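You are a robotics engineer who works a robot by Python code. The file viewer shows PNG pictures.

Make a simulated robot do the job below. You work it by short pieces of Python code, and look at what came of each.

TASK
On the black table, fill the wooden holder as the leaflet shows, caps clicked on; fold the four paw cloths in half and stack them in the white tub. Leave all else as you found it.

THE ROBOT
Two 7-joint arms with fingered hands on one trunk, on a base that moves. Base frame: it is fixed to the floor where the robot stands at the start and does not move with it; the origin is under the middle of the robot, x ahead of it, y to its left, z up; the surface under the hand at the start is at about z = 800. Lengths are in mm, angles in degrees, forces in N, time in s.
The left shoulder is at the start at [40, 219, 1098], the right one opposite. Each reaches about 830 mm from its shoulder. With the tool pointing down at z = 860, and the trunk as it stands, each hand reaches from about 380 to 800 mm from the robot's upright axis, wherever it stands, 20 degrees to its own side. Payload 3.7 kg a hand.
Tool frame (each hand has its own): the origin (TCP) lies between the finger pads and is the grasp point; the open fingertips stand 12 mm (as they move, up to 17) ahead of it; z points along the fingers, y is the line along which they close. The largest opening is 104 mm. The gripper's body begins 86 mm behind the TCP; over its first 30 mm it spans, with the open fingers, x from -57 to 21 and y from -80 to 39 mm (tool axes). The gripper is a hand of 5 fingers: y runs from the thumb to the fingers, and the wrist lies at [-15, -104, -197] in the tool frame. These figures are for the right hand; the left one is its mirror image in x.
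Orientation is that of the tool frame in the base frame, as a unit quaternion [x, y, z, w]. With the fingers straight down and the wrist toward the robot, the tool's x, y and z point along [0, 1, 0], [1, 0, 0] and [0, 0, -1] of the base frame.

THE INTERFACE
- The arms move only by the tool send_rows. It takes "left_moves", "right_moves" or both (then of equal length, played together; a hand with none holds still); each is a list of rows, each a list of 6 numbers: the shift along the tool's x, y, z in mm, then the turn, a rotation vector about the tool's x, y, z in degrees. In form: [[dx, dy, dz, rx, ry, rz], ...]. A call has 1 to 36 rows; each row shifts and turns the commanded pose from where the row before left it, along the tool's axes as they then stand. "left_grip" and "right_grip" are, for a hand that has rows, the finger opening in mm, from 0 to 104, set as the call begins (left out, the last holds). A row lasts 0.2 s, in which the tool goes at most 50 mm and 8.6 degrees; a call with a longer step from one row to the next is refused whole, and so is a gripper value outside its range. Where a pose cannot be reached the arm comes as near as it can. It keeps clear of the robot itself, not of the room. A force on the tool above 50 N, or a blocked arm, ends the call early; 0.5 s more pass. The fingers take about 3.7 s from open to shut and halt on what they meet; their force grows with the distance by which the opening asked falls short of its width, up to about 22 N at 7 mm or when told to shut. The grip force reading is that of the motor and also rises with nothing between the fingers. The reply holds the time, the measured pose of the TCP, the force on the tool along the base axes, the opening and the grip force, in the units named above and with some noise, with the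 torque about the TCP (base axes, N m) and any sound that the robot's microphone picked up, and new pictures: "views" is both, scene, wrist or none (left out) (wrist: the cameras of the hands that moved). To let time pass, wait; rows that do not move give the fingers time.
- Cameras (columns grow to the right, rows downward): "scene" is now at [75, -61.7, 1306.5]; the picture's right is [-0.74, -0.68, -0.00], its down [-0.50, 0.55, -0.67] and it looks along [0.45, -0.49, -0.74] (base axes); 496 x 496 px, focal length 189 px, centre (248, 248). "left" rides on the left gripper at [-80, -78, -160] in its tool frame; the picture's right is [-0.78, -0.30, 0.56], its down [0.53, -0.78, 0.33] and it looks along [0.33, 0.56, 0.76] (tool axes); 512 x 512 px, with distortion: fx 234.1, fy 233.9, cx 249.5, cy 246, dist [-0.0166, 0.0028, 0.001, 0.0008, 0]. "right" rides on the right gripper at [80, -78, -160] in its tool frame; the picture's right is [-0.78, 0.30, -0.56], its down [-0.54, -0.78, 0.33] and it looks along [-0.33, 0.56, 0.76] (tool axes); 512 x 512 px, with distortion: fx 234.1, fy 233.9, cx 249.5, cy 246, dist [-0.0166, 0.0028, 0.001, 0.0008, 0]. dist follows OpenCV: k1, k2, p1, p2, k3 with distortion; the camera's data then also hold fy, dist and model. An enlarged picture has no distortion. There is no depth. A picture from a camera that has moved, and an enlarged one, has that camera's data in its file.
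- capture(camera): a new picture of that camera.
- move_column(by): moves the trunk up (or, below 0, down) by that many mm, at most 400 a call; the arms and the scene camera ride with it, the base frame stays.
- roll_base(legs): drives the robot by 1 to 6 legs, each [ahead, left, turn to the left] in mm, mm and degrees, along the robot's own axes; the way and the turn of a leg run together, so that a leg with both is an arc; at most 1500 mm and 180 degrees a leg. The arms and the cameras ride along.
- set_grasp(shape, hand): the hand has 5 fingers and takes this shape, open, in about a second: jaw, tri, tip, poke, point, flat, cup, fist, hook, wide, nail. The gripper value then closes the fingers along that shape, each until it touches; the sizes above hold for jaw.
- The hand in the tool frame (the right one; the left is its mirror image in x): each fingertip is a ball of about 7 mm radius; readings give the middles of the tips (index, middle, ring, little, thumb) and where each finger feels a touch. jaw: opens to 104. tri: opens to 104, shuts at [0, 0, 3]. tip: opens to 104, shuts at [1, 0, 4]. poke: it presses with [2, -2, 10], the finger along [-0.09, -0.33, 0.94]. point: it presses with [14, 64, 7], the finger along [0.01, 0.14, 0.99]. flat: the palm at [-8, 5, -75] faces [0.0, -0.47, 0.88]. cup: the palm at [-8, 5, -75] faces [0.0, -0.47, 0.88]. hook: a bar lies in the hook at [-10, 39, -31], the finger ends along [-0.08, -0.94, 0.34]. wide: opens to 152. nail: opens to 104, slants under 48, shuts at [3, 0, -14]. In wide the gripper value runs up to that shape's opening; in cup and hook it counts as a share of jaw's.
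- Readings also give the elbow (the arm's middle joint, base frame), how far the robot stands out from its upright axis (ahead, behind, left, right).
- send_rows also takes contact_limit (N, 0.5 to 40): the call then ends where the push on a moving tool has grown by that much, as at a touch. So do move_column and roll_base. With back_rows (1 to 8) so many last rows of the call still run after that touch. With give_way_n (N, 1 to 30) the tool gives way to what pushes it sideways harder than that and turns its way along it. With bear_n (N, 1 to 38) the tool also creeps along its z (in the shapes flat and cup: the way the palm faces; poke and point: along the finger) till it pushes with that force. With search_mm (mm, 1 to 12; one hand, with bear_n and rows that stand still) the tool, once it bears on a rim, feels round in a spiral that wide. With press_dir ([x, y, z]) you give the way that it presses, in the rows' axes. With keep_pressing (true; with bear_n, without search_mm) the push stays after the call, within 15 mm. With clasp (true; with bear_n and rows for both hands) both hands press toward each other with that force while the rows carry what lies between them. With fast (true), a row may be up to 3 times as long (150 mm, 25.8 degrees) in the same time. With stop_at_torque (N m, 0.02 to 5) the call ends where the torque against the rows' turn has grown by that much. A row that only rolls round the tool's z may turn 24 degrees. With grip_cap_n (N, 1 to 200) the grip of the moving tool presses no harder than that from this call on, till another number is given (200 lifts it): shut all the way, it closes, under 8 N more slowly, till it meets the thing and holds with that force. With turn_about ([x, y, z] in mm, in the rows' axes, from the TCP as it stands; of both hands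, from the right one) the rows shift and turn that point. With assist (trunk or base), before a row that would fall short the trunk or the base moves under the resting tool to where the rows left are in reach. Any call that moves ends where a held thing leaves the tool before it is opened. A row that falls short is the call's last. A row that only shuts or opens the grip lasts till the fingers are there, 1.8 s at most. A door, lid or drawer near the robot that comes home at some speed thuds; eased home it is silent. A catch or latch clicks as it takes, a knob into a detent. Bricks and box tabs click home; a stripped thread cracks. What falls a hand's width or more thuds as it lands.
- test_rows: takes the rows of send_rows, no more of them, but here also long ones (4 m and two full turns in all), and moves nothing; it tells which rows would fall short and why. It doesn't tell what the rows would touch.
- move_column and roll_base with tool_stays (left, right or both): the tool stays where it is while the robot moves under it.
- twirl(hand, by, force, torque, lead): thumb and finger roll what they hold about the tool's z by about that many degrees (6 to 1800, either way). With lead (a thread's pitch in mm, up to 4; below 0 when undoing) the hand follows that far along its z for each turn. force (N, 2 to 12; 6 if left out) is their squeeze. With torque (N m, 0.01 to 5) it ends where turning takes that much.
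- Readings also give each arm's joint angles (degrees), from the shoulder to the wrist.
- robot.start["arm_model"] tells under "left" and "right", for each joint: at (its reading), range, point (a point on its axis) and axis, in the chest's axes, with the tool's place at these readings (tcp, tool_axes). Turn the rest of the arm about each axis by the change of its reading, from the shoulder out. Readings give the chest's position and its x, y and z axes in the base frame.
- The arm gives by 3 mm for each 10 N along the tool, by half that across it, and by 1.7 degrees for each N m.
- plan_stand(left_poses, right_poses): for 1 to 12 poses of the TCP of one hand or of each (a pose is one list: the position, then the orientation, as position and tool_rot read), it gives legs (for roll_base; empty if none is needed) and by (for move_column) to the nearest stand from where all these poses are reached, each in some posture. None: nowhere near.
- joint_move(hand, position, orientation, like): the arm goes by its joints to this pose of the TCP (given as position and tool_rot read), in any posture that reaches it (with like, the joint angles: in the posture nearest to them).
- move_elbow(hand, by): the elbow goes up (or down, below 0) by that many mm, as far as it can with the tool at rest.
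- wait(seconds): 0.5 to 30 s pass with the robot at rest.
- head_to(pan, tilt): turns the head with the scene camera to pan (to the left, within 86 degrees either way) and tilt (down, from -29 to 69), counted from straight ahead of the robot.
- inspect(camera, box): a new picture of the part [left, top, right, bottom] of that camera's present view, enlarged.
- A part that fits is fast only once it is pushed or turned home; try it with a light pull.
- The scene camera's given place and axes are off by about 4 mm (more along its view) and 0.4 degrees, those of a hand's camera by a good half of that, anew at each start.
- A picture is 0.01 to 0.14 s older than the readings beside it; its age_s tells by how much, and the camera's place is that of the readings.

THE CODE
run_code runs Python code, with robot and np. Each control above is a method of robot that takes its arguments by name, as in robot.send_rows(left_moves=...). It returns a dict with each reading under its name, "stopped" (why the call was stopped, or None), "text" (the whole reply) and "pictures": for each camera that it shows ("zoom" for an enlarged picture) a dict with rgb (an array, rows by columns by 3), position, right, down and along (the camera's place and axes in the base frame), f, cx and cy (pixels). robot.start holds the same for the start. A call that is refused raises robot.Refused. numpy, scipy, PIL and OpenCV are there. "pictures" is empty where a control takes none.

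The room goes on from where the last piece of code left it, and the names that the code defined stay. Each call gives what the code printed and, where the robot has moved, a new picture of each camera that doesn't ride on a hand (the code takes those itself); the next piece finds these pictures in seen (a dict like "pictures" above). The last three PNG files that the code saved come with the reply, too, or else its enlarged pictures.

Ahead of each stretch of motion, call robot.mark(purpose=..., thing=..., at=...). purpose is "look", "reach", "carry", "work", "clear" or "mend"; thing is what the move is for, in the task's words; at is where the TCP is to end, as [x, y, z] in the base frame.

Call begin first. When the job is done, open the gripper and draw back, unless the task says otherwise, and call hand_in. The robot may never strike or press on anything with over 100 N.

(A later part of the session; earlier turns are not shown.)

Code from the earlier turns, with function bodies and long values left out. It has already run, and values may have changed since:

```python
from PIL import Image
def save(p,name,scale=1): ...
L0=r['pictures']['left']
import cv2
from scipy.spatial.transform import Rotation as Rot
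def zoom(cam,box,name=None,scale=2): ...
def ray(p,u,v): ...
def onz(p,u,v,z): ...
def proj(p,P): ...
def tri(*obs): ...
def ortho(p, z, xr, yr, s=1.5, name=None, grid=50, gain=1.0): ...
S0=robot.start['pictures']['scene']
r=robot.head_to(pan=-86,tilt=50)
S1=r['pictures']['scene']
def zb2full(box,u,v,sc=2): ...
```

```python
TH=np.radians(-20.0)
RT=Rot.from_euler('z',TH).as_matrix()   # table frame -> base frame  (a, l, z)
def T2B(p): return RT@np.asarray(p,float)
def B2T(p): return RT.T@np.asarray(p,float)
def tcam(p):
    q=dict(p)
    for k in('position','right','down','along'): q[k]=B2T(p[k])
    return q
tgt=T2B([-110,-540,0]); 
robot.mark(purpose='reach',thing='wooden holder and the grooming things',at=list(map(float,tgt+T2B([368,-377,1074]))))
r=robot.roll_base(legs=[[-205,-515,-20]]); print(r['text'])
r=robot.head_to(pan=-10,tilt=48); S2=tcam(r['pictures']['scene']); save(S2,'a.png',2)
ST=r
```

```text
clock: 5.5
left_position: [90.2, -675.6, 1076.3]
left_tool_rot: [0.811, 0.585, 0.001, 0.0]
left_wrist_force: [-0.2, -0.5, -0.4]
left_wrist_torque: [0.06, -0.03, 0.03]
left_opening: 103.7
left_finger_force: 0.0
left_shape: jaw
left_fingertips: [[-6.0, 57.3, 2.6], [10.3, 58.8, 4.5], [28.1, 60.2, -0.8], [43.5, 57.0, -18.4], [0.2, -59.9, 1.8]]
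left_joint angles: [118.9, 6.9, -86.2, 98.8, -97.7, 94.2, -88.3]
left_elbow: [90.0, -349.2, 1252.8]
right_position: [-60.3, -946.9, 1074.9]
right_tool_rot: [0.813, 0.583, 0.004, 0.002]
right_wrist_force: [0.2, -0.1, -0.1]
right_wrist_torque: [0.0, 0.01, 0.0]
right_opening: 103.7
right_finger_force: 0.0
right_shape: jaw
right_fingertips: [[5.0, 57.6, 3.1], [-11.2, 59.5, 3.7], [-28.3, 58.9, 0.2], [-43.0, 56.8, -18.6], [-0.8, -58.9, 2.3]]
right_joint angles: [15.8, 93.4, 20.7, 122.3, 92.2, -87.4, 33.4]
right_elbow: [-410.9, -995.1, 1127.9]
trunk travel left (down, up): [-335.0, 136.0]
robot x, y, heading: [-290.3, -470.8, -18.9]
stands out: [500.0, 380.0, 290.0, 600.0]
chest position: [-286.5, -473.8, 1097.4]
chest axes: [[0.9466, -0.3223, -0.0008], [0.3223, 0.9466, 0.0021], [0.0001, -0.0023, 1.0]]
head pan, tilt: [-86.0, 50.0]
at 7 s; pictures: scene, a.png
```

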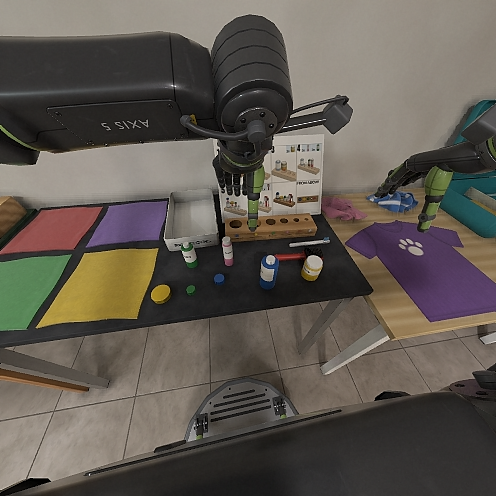

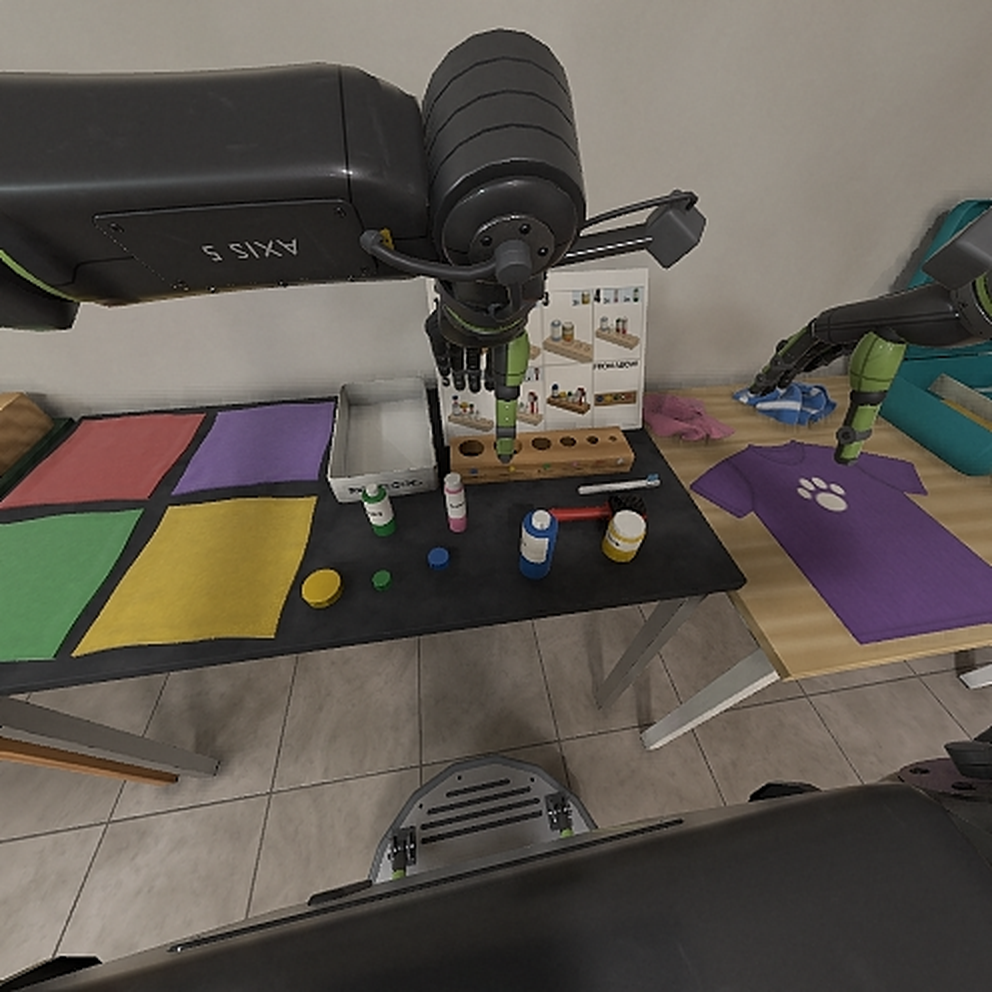

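```python
def Z(cam,box,name=None,scale=2):
    return tcam(zoom(cam,box,name,scale))
def cap(cam,name=None,scale=2):
    p=tcam(robot.capture(camera=cam)['pictures'][cam])
    if name: save(p,name,scale)
    return p
z1=Z('scene',[250,130,333,213],'a.png')
z2=Z('scene',[250,212,336,298],'b.png')
z3=Z('scene',[146,206,256,316],'c.png')
```

```text
at 7 s; pictures: a.png, b.png, c.png
```

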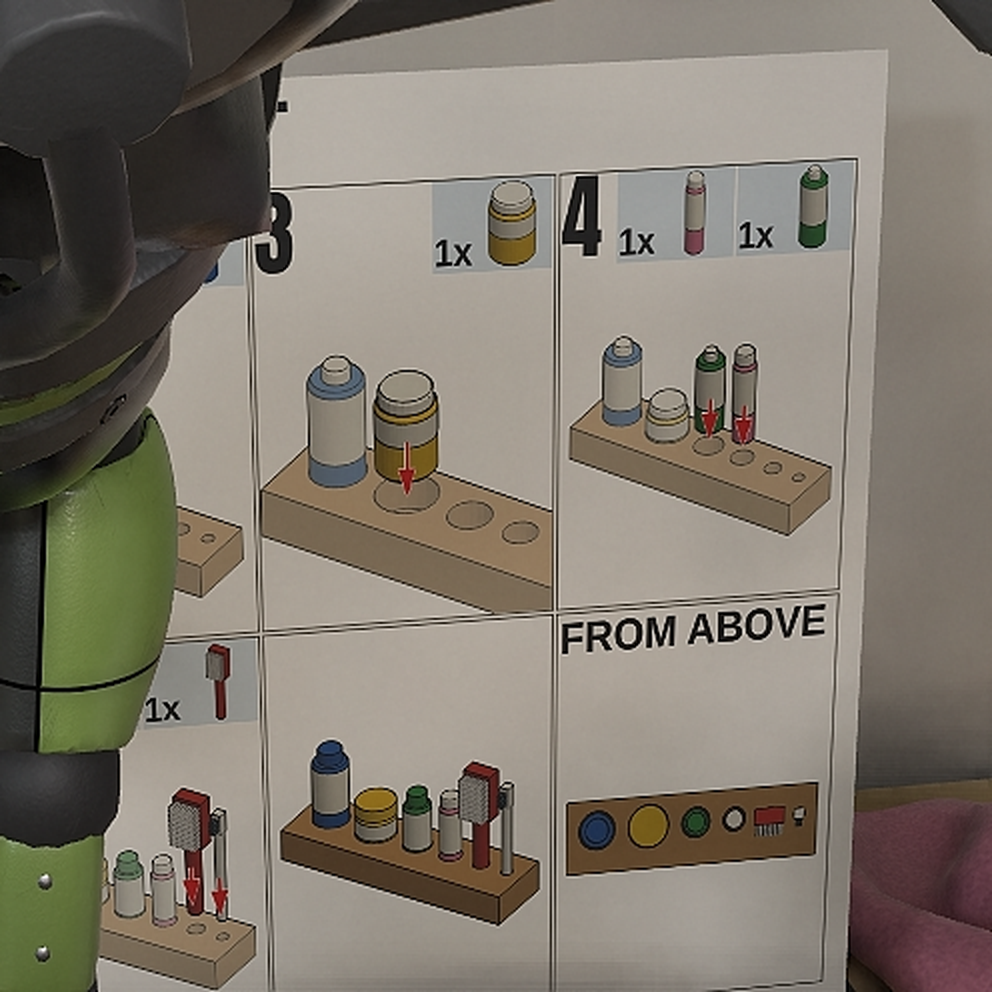

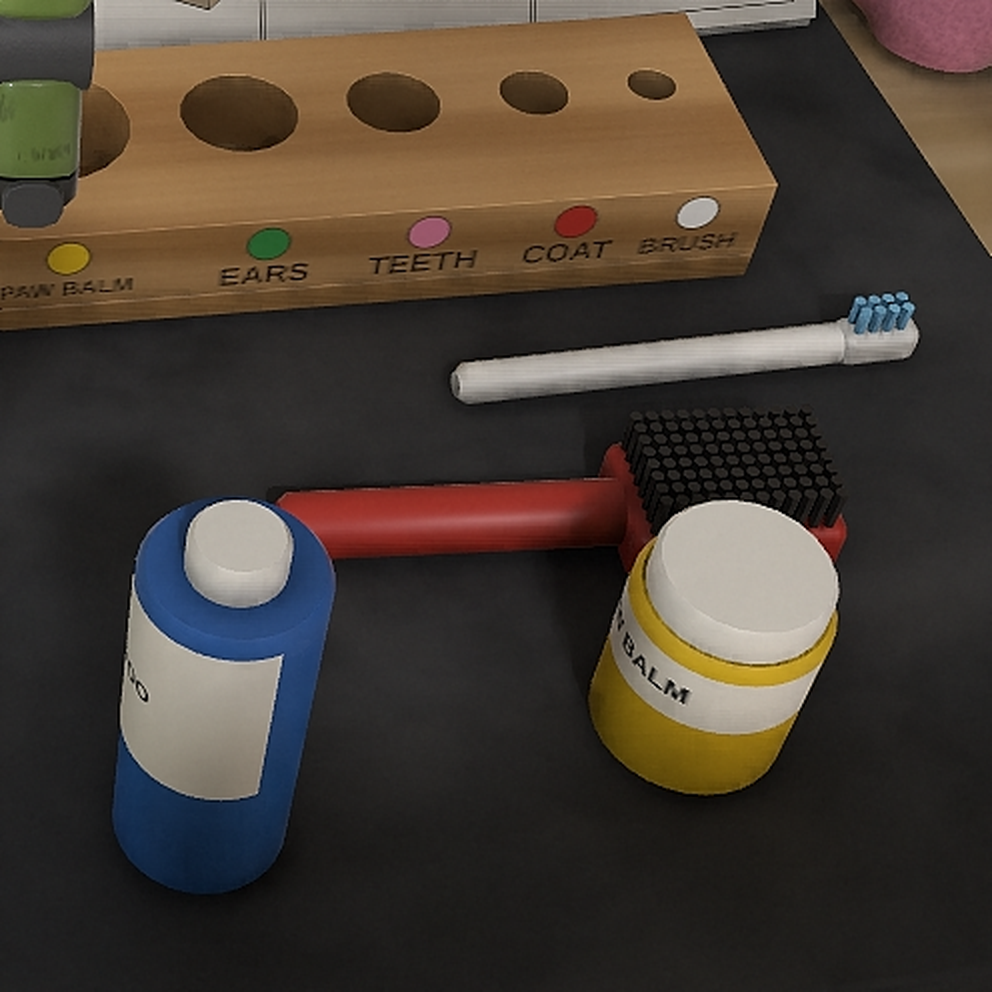

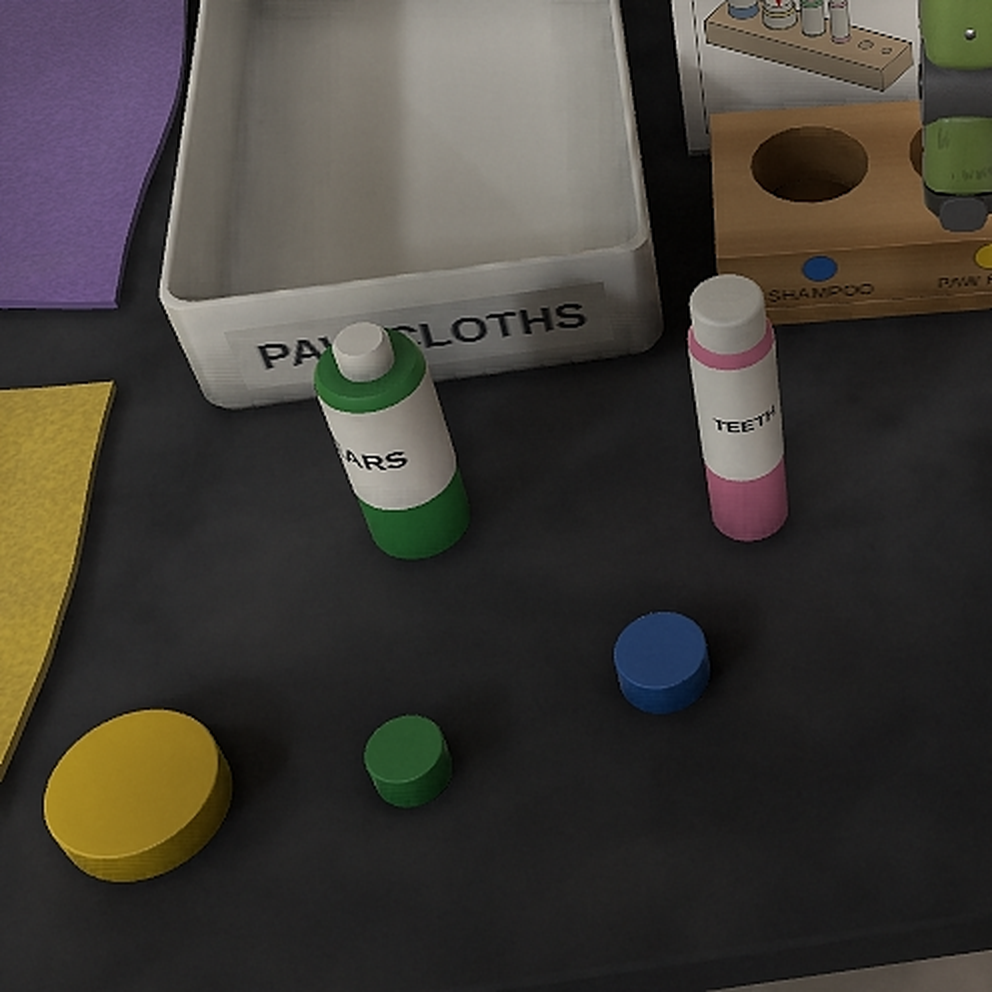

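```python
L1=cap('left','a.png'); R1=cap('right','b.png')
ortho(S2,802,(200,850),(-1000,-250),1.5,'c.png',gain=1.3)
```

```text
at 7 s; pictures: a.png, b.png, c.png
```

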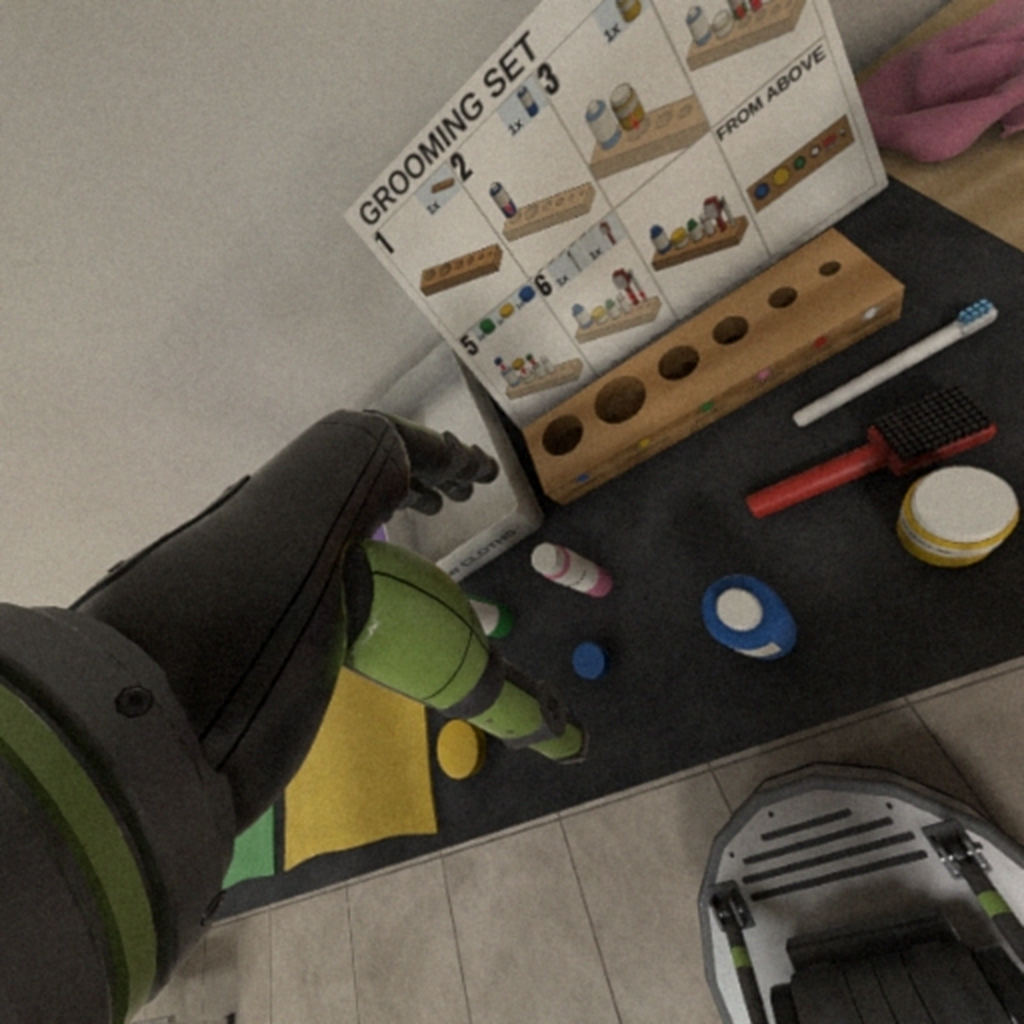

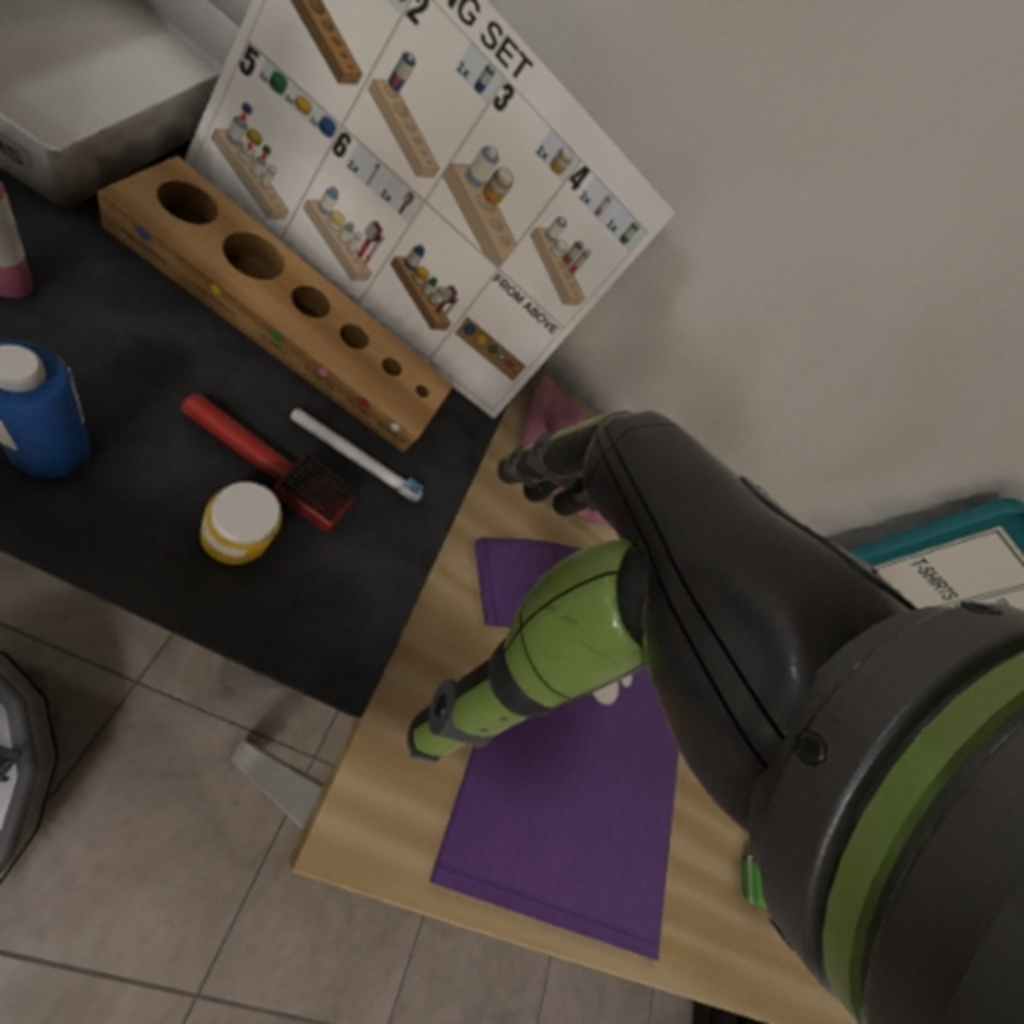

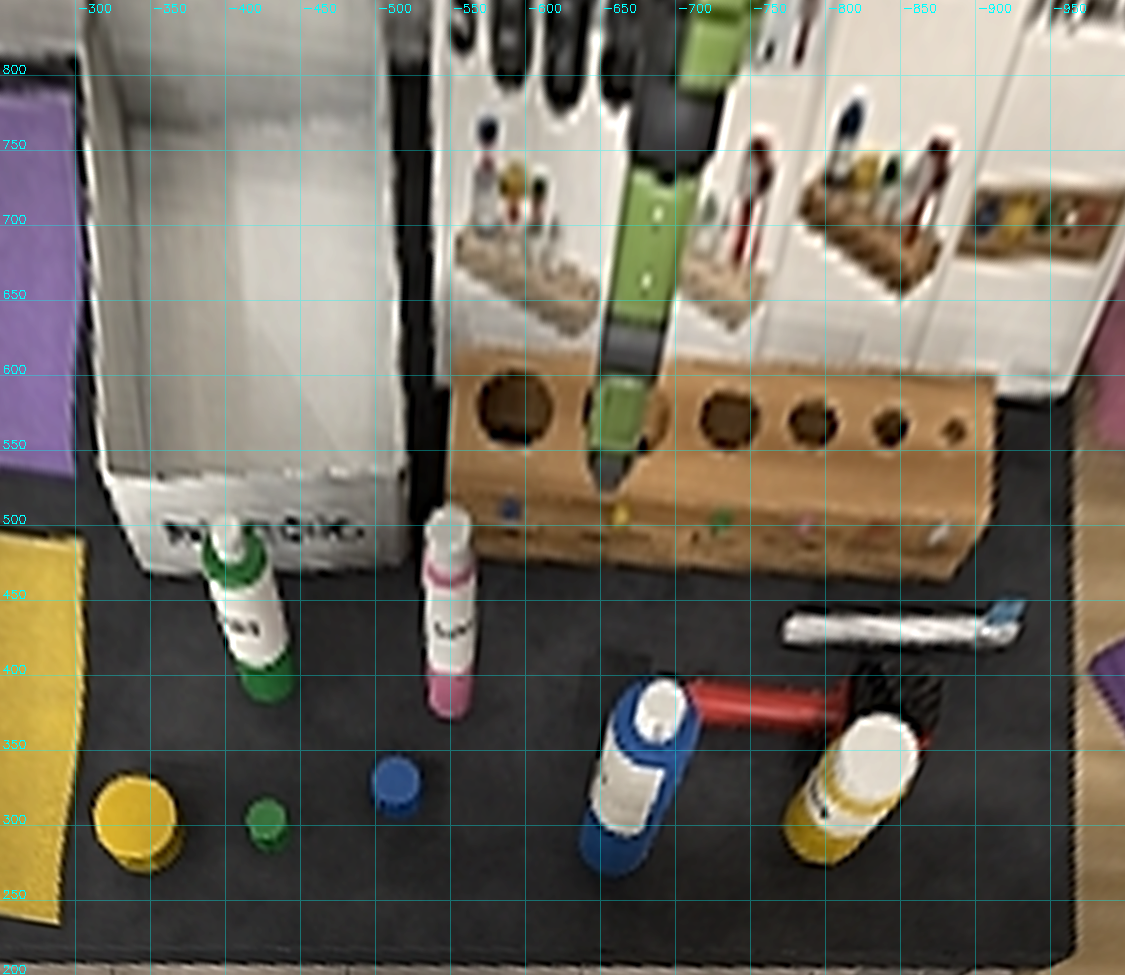

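```python
from scipy.optimize import least_squares
from scipy.ndimage import map_coordinates, gaussian_filter
def ZP(cam,full,P,half_mm,name=None,scale=2):
    # zoom round a 3D point (table frame)
    uv=proj(full,P); d=np.linalg.norm(np.array(P)-full['position'])
    c=(np.array(P)-full['position'])@full['along']/d
    h=max(half_mm*full['f']/d/c**1.5,20); N=full['rgb'].shape[0]
    h=min(h,N/2)
    u=np.clip(uv[0],h,N-h); v=np.clip(uv[1],h,N-h)
    return Z(cam,[int(round(u-h)),int(round(v-h)),int(round(u-h))+int(2*h),int(round(v-h))+int(2*h)],name,scale)
def circ(c,r,ang):
    a=np.radians(ang); return np.stack([c[0]+r*np.cos(a),c[1]+r*np.sin(a),np.full(len(a),float(c[2]))],-1)
def edge_pts(p,c,r,ang,win_mm=2.5,sig=1.0):
    im=gaussian_filter(p['rgb'].astype(float),(sig,sig,0))
    t=np.linspace(-win_mm,win_mm,41); out=[]
    for a in ang:
        P=np.stack([circ(c,r+d,np.array([a]))[0] for d in t]); uv=proj(p,P)
        if (uv<1).any() or (uv>im.shape[0]-2).any(): continue
        s=np.stack([map_coordinates(im[...,k],[uv[:,1],uv[:,0]],order=1) for k in range(3)],-1)
        g=np.linalg.norm(np.gradient(s,axis=0),axis=1); i=int(np.argmax(g))
        if i in(0,len(t)-1): continue
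        den=g[i-1]-2*g[i]+g[i+1]; o=0.5*(g[i-1]-g[i+1])/den if den!=0 else 0
        out.append(uv[i]+o*(uv[i+1]-uv[i-1])/2)
    return np.array(out)
def fitc(p,c,r,ang=None,wins=(4,2,1.2),fixr=False):
    # circle in plane z=c[2]; returns centre, radius, rms, edge points
    if ang is None: ang=np.arange(0,360,5.)
    c=np.array(c,float)
    for w in wins:
        E=edge_pts(p,c,r,ang,w); Q=np.array([onz(p,u,v,c[2])[:2] for u,v in E])
        if fixr:
            f=lambda x:np.linalg.norm(Q-x[:2],axis=1)-r
            s=least_squares(f,[c[0],c[1]],loss='cauchy',f_scale=0.3); c[:2]=s.x[:2]
        else:
            f=lambda x:np.linalg.norm(Q-x[:2],axis=1)-x[2]
            s=least_squares(f,[c[0],c[1],r],loss='cauchy',f_scale=0.3); c[:2]=s.x[:2]; r=s.x[2]
    return c,float(r),float(np.median(np.abs(s.fun))),E
def draw(p,polys,name=None,scale=2,pts=(),gain=1.0):
    im=cv2.resize(np.clip(p['rgb']*float(gain),0,255).astype(np.uint8),None,fx=scale,fy=scale,interpolation=cv2.INTER_CUBIC)
    for P in polys:
        uv=(proj(p,P)+0.5)*scale-0.5
        cv2.polylines(im,[np.round(uv*16).astype(np.int32)],False,(0,255,255),1,cv2.LINE_AA,4)
    for P in pts:
        uv=(proj(p,P)+0.5)*scale-0.5; cv2.drawMarker(im,tuple(int(round(x)) for x in uv),(255,0,255),cv2.MARKER_CROSS,10,1)
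    if name: Image.fromarray(im).save(name)
    return im
FULL=np.arange(0,361,6.)
# rough triangulation from 2x pictures
obs={'h1':((473,447),(562,434),(187,202)),'h3':((541,443),(678,362),(310,302)),'h4':((568,441),(730,329),(354,336)),'h5':((592,439),(782,297),(392,367)),'h6':((613,438),(829,268),(421,391)),
 'sham':((541,518),(739,608),(17,365)),'balm':((629,522),(964,503),(245,511)),'tb0':((581,490),(798,420),(294,414)),'tb1':((657,480),(984,310),(416,490))}
for k,(s,l,r_) in obs.items():
    f=lambda a:(a[0]/2-.25,a[1]/2-.25)
    print(k,*tri((L1,*f(l)),(R1,*f(r_))),*tri((S2,*f(s)),(L1,*f(l)),(R1,*f(r_))))
for k,(s,l) in {'teeth':((454,481),(546,557)),'bcap':((438,555),(589,660)),'ycap':((322,586),(457,749))}.items():
    print(k,*tri((S2,*f(s)),(L1,*f(l))))
zr1=Z('right',[30,60,250,280],'a.png'); zl1=Z('left',[340,110,512,282],'b.png'); zl2=Z('left',[210,240,410,440],'c.png')
```

```text
h1 [ 542.9 -597.8  842.7] [0.3, 0.3] [ 549.  -594.6  832.7] [3.5, 1.3, 3.0]
h3 [ 537.  -729.4  841.7] [0.2, 0.2] [ 545.9 -728.4  828. ] [3.6, 2.8, 3.1]
h4 [ 534.5 -780.9  843. ] [0.1, 0.1] [ 543.2 -781.6  829.1] [4.2, 2.8, 3.5]
h5 [ 533.5 -828.7  841.1] [0.1, 0.1] [ 541.7 -830.5  828.3] [3.6, 2.7, 3.0]
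h6 [ 529.4 -867.2  843.5] [0.6, 0.6] [ 536.7 -870.4  830.9] [4.5, 3.0, 3.3]
sham [ 301.4 -666.8  915. ] [1.8, 1.8] [ 303.1 -664.1  904.4] [2.5, 1.9, 4.0]
balm [ 310.4 -804.6  871. ] [0.7, 0.7] [ 312.6 -806.2  856.9] [3.3, 2.5, 4.0]
tb0 [ 438.4 -780.7  808.6] [0.1, 0.1] [ 443.7 -781.8  793.8] [4.4, 2.3, 4.0]
tb1 [ 434.8 -917.6  822.9] [0.0, 0.0] [ 442.  -925.7  802.4] [7.0, 3.4, 6.1]
teeth [ 403.6 -551.3  890.6] [1.6, 1.6]
bcap [ 335.2 -514.3  794.5] [1.0, 1.0]
ycap [ 308.  -338.5  794.5] [0.2, 0.2]
at 7 s; pictures: a.png, b.png, c.png
```

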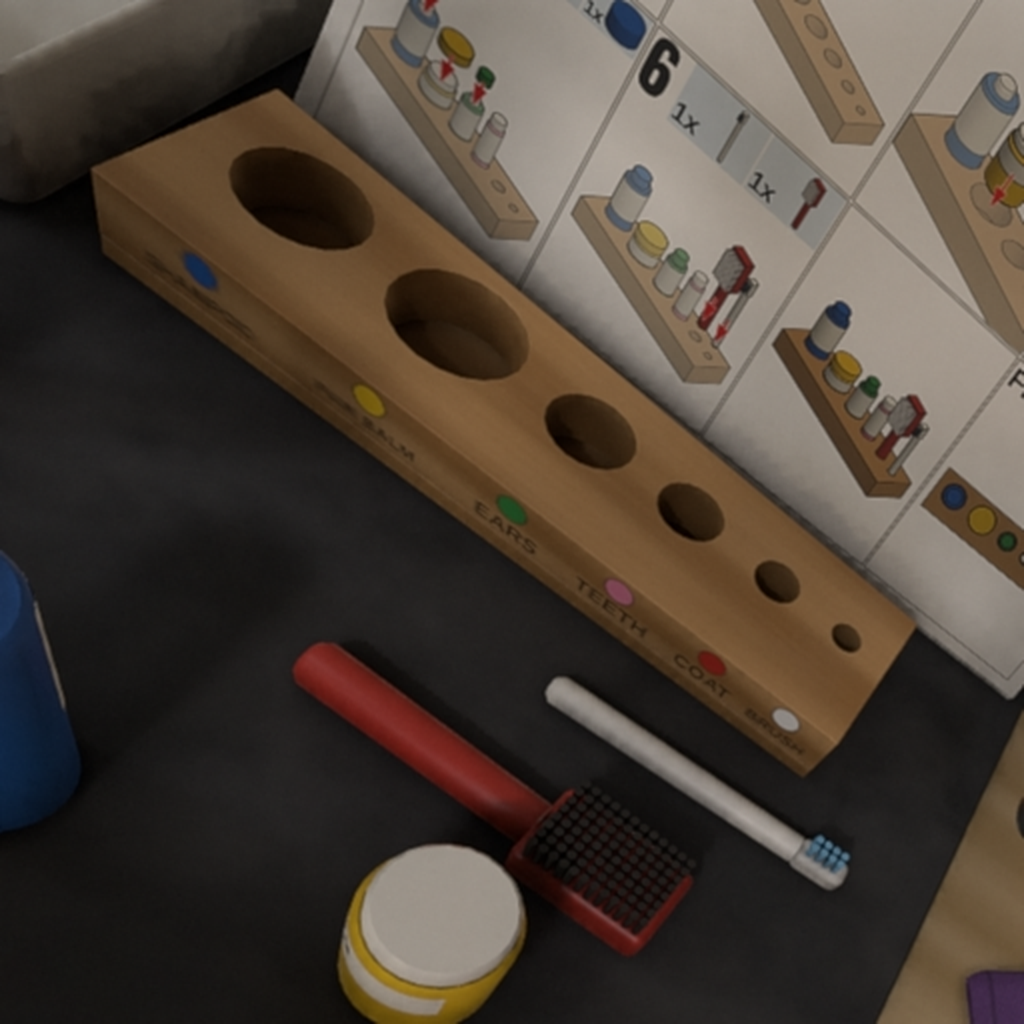

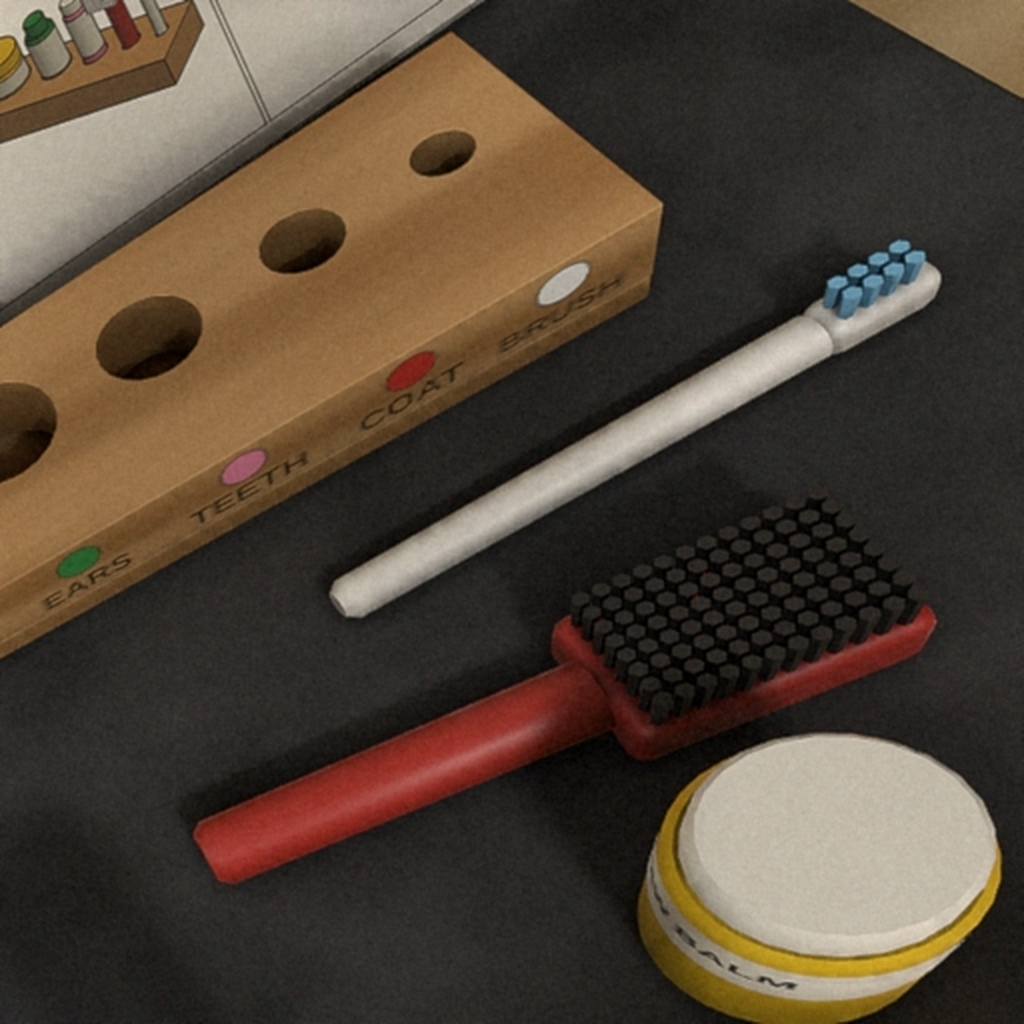

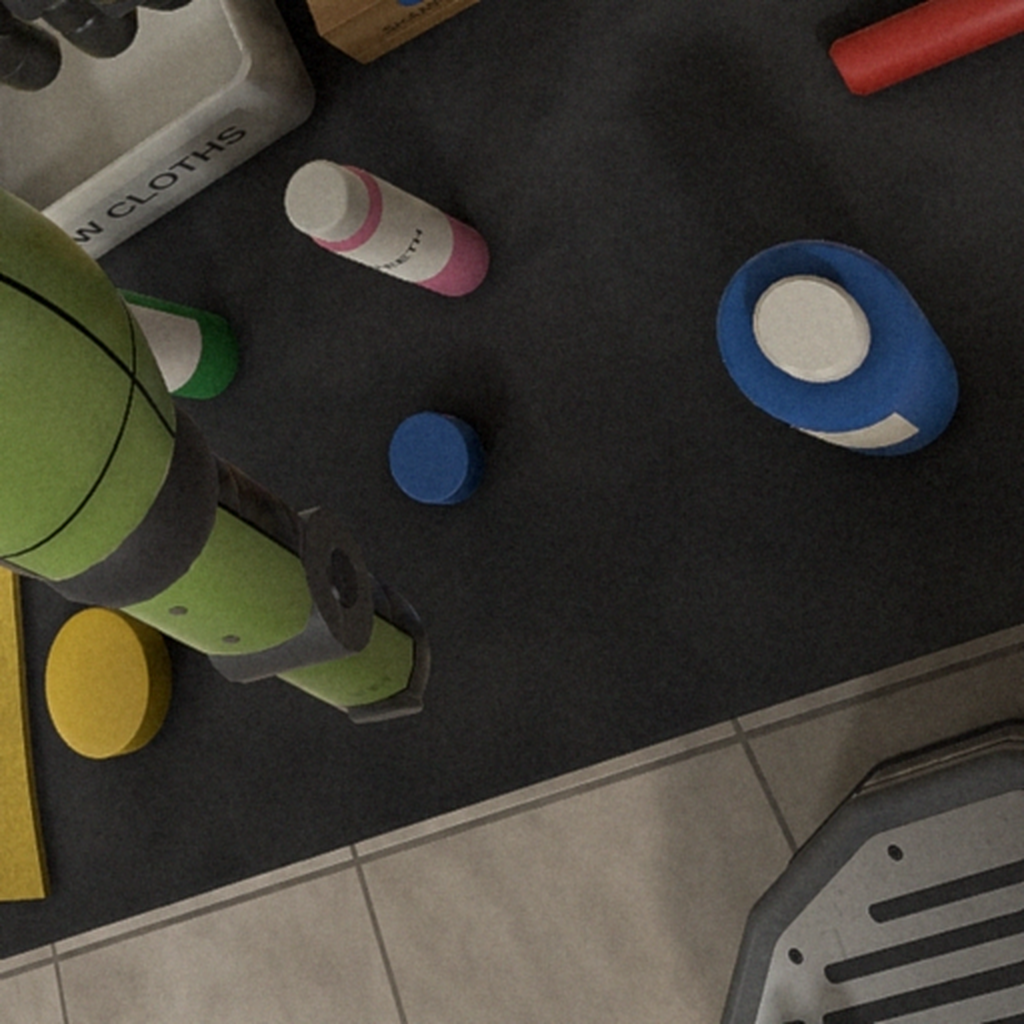

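```python
guess={'h1':([543,-598,842],22),'h2':([540,-667,842],26),'h3':([537,-729,842],18),'h4':([534.5,-781,842],14),'h5':([533,-829,842],10),'h6':([529.5,-867,842],7)}
ZZ={}; ims=[]
for k,(c,r_) in guess.items():
    o=[]
    for cam,full in(('left',L1),('right',R1)):
        z=ZP(cam,full,c,45); ZZ[k,cam]=z
        cc,rr,e,E=fitc(z,c,r_,wins=(5,2,1.2)); o.append((z,*proj(z,cc))); print(k,cam,cc,round(rr,2),round(e,2))
        ims.append(draw(z,[circ(cc,rr,FULL)],scale=0.5,gain=1.3))
    print('   ',*tri(*o))
Image.fromarray(np.vstack([np.hstack(ims[i*4:i*4+4]) for i in range(3)])).save('a.png')
```

```text
h1 left [ 540.9 -597.2  842. ] 24.15 0.09
h1 right [ 544.2 -598.6  842. ] 24.2 0.1
    [ 545.  -596.8  839. ] [1.5, 1.5]
h2 left [ 538.  -665.7  842. ] 27.13 0.09
h2 right [ 540.7 -667.2  842. ] 27.19 0.11
    [ 541.9 -665.8  838.9] [1.3, 1.3]
h3 left [ 535.5 -729.2  842. ] 19.21 0.06
h3 right [ 537.5 -730.5  842. ] 19.16 0.07
    [ 538.3 -729.7  839.7] [0.9, 0.9]
h4 left [ 533.5 -780.7  842. ] 15.25 0.06
h4 right [ 534.9 -781.8  842. ] 15.19 0.06
    [ 535.9 -781.4  839.9] [0.7, 0.7]
h5 left [ 531.5 -828.2  842. ] 11.26 0.05
h5 right [ 532.6 -829.1  842. ] 11.21 0.06
    [ 533.3 -828.9  840.4] [0.5, 0.5]
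h6 left [ 529.8 -868.2  842. ] 7.81 0.04
h6 right [ 530.5 -868.9  842. ] 7.76 0.06
    [ 531.1 -868.9  840.8] [0.3, 0.3]
at 7 s; pictures: a.png
```

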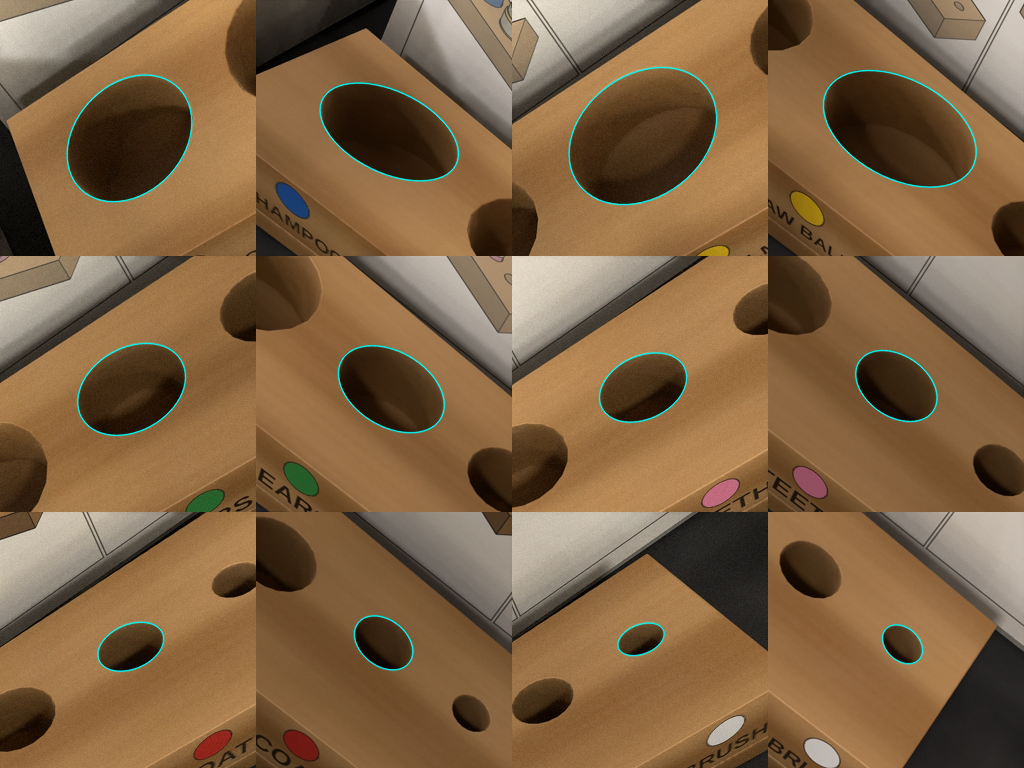

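```python
def cyl(c,r,z0,z1):
    return [circ([c[0],c[1],z0],r,FULL),circ([c[0],c[1],z1],r,FULL)]
ims=[]
g2={'sham':([301.4,-666.8,915],11),'balm':([310.4,-804.6,871],22)}
for k,(c,r_) in g2.items():
    o=[]
    for cam,full in(('left',L1),('right',R1)):
        z=ZP(cam,full,np.array(c)-[0,0,30],65); ZZ[k,cam]=z
        cc,rr,e,E=fitc(z,c,r_,wins=(3,2,1.2)); o.append((z,*proj(z,cc))); print(k,cam,cc,round(rr,2),round(e,2))
        ims.append(draw(z,[circ(cc,rr,FULL)],scale=1,gain=1.3))
    print('   ',*tri(*o))
Image.fromarray(np.vstack([np.hstack(ims[i*2:i*2+2]) for i in range(2)])).save('a.png')
SZ={}
for k,c in {'sham':[301,-664,860],'balm':[310,-804,835],'ears':[400,-432,835],'teeth':[395,-553,850]}.items():
    SZ[k]=ZP('scene',S2,c,70)
Image.fromarray(np.vstack([np.hstack([SZ[a]['rgb'],SZ[b]['rgb']]) for a,b in(('sham','balm'),('ears','teeth'))])).save('b.png')
```

```text
sham left [ 299.  -665.7  915. ] 12.56 0.21
sham right [ 299.9 -666.4  915. ] 14.43 0.23
    [ 299.7 -665.8  914.1] [0.5, 0.5]
balm left [ 310. -803.  871.] 23.73 0.21
balm right [ 310.6 -806.6  871. ] 23.52 0.24
    [ 312.4 -805.8  863.3] [0.9, 0.9]
at 7 s; pictures: a.png, b.png
```

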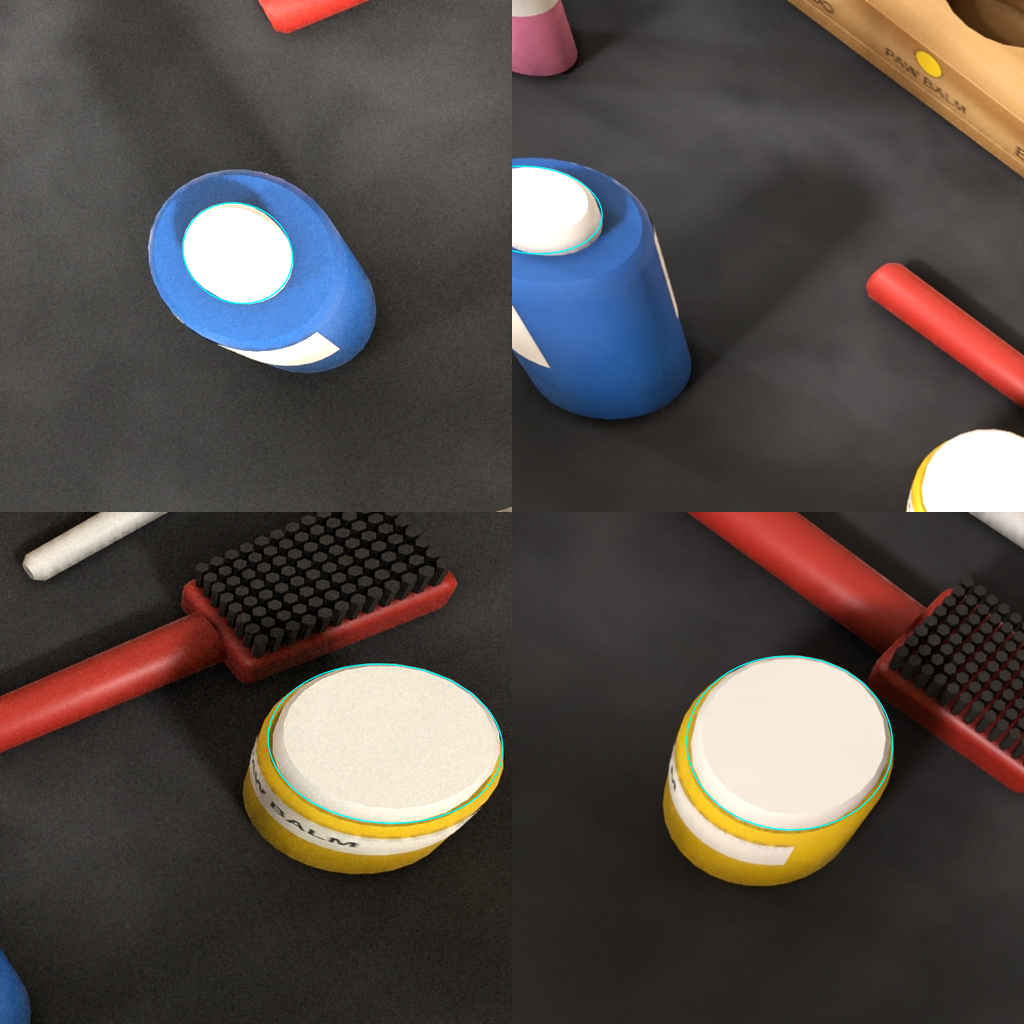

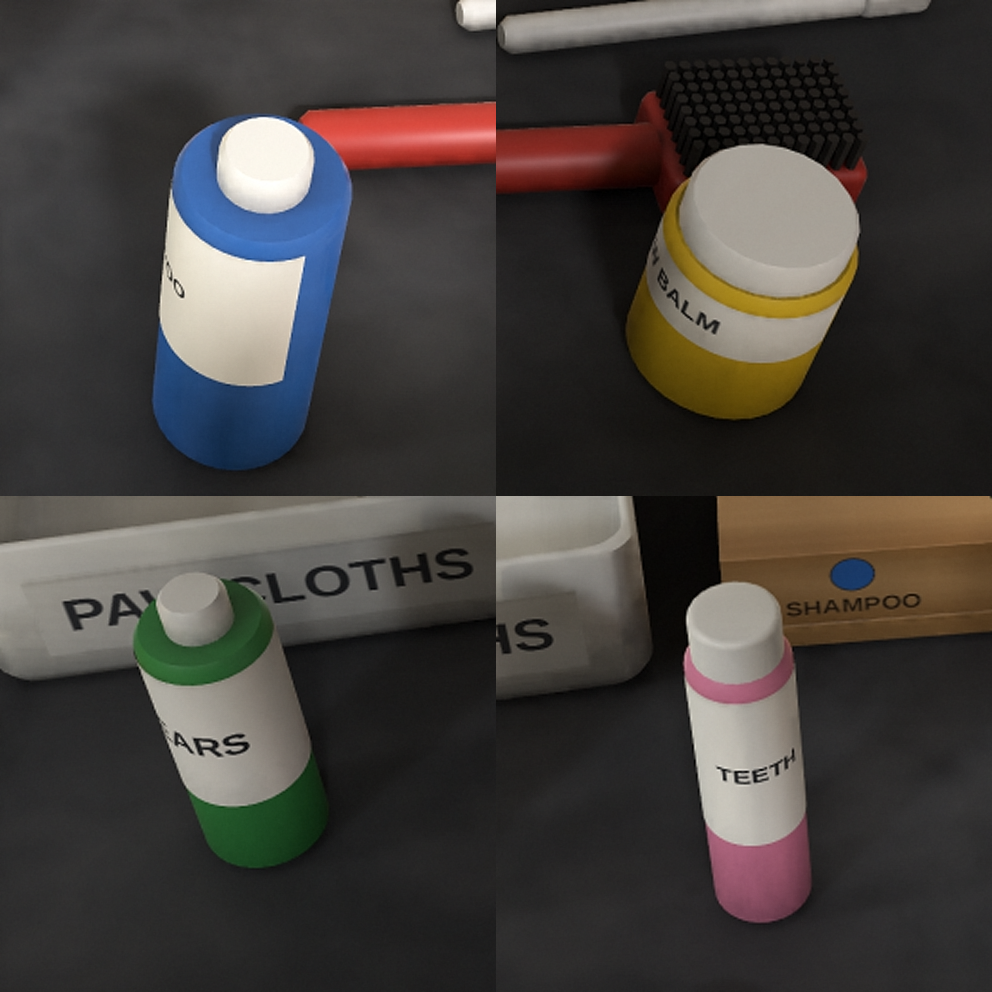

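```python
feat={'holder_br':[568,-893,840],'holder_fr':[490,-897,840],'holder_fl':[507,-555,840],'leaf_br':[600,-955,803],'table_fr':[222,-960,800],'shirt_r':[120,-1290,750],'shirt_l':[140,-1030,750],'leaf_tr':[660,-950,1075]}
X=[]
for k,(s,l,r_) in {'holder_br':((619,428),(834,228),(452,388)),'holder_fr':((635,457),(904,286),(409,444)),'holder_fl':((451,470),(551,489),(97,192)),'leaf_br':((642,428),(888,185),(494,418)),'table_fr':((746,586),None,(360,716)),'shirt_l':((861,644),None,(431,881)),'leaf_tr':((648,268),None,(675,212))}.items():
    o=[(p,*f(a)) for p,a in((L1,l),(R1,r_)) if a is not None]
    if len(o)<2: o.append((S2,*f(s)))
    P,e=tri(*o); feat[k]=P; print(k,P,e)
    row=[]
    for cam,full,a in(('scene',S2,s),('left',L1,l),('right',R1,r_)):
        if a is None: row.append(np.zeros((248,248,3),np.uint8)); continue
        u,v=int(a[0]/2),int(a[1]/2); z=Z(cam,[u-20,v-20,u+20,v+20]); ZZ[k,cam]=z
        n=z['rgb'].shape[0]; row.append(z['rgb'][n//2-124:n//2+124,n//2-124:n//2+124])
    X.append(np.vstack(row))
im=np.hstack(X); Image.fromarray(im[:,:248*4]).save('a.png'); Image.fromarray(im[:,248*4:]).save('b.png')
print(z['f'],ZZ['holder_br','scene']['f'])
```

```text
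holder_br [ 565.5 -895.   839.3] [1.0, 1.0]
holder_fr [ 469.8 -886.7  842.9] [5.7, 5.7]
holder_fl [ 481.7 -566.9  856.3] [0.8, 0.8]
leaf_br [ 599.6 -965.8  806.1] [0.4, 0.4]
table_fr [ 229.1 -988.6  761.4] [6.4, 6.4]
shirt_l [  128.6 -1144.9   712.2] [5.4, 5.4]
leaf_tr [ 755.  -969.5 1059.7] [3.7, 3.7]
2918.7 2347.2
at 7 s; pictures: a.png, b.png
```

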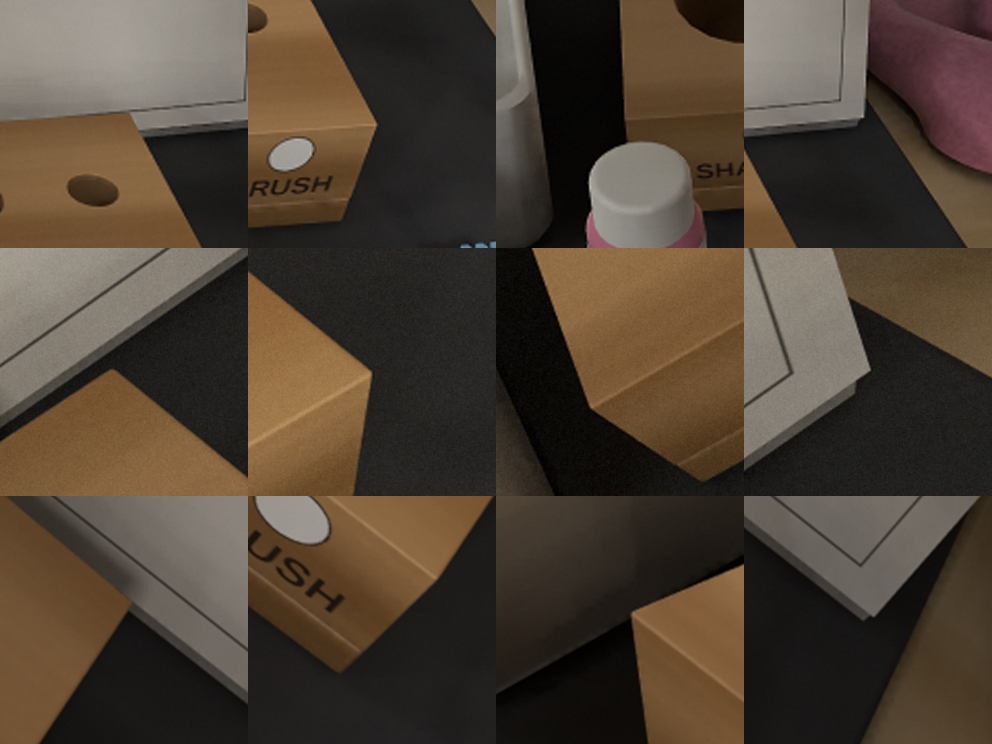

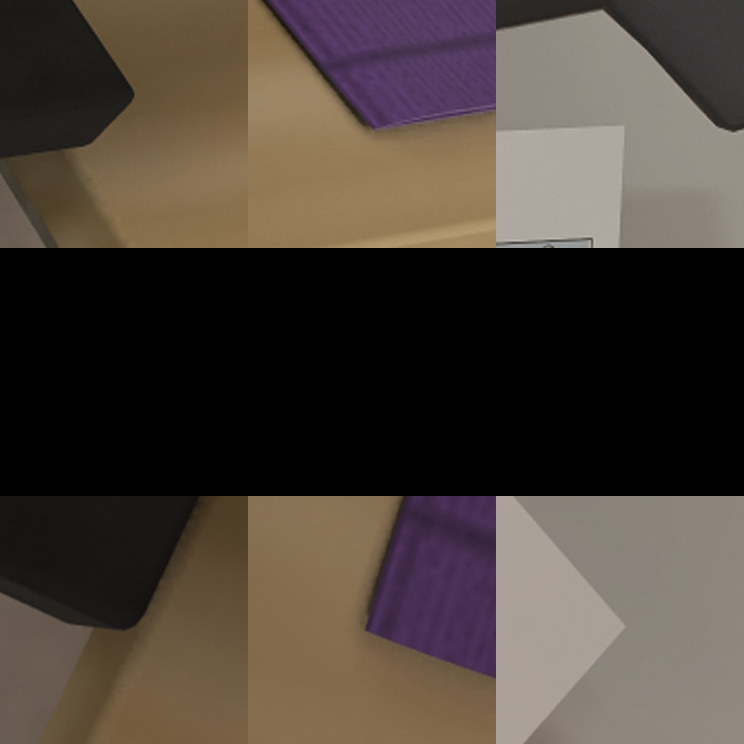

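```python
OBS={}
def add(k,cam,u,v,col):
    z=ZZ[k,cam]; n=z['rgb'].shape[0]; row={'scene':0,'left':1,'right':2}[cam]
    OBS.setdefault(k,[]).append((cam,z,np.array([u-col*248+n//2-124,v-row*248+n//2-124],float)))
add('holder_br','scene',131,113,0);add('holder_br','left',113,369,0);add('holder_br','right',132,603,0)
add('holder_fr','scene',376,125,1);add('holder_fr','left',372,373,1);add('holder_fr','right',438,578,1)
add('holder_fl','scene',626,120,2);add('holder_fl','left',590,407,2);add('holder_fl','right',632,613,2)
add('leaf_br','scene',865,117,3);add('leaf_br','left',870,370,3);add('leaf_br','right',875,617,3)
add('shirt_l','scene',372,129,1);add('shirt_l','right',366,630,1)
add('leaf_tr','scene',623,126,2);add('leaf_tr','right',625,626,2)
for k,(c,r_) in guess.items():
    for cam in('left','right','scene'):
        if cam=='scene':
            if k=='h2': continue
            c0={'h1':(473,447),'h3':(541,443),'h4':(568,441),'h5':(592,439),'h6':(613,438)}[k]; cs=onz(S2,*f(c0),842)
            z=ZZ[k,cam]=ZP(cam,S2,cs,45); cc,rr,e,E=fitc(z,cs,r_+1,wins=(5,2,1.2)); print(k,cc,rr,e)
        else:
            z=ZZ[k,cam]; cc,rr,e,E=fitc(z,c,r_,wins=(5,2,1.2))
        OBS.setdefault(k,[]).append((cam,z,proj(z,cc)))
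# cap tops: scene and left
ims=[]
for k,(s,l,r_) in {'bcap':((438,555),(589,660),15),'ycap':((322,586),(457,749),26)}.items():
    for cam,full,a in(('scene',S2,s),('left',L1,l)):
        cs=onz(full,*f(a),817); z=ZZ[k,cam]=ZP(cam,full,cs,45)
        cc,rr,e,E=fitc(z,cs,r_,wins=(4,2,1.2)); print(k,cam,cc,rr,e); ims.append(draw(z,[circ(cc,rr,FULL)],scale=1)[:496,:496])
Image.fromarray(np.vstack([np.hstack(ims[:2]),np.hstack(ims[2:])])).save('a.png')
def corr(p,x):
    Rm=np.stack([p['right'],p['down'],p['along']],1); 
    u,_,vt=np.linalg.svd(Rm); Rm=u@vt
    q=dict(p); q['position']=p['position']+Rm@x[:3]
    R2=Rm@Rot.from_rotvec(np.radians(x[3:6])).as_matrix()
    q['right'],q['down'],q['along']=R2.T
    return q
```

```text
h1 [ 528.2 -591.7  842. ] 23.996810450378508 0.15715098341293832
h3 [ 521.3 -723.1  842. ] 18.992463566091107 0.08486686797092169
h4 [ 518.6 -774.2  842. ] 15.068144816845582 0.11194778444648179
h5 [ 516.1 -821.3  842. ] 11.153787331388386 0.08751569658704916
h6 [ 514.  -860.9  842. ] 7.699759016753182 0.1117307301934658
bcap scene [ 318.  -516.4  817. ] 15.378433073743548 0.06968576357351974
bcap left [ 329.6 -523.3  817. ] 15.216183400211616 0.08046664957958782
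ycap scene [ 294.3 -347.6  817. ] 26.426739134786352 0.08771438380287044
ycap left [ 304.7 -356.5  817. ] 25.974429215158768 0.13066793822847345
at 7 s; pictures: a.png
```

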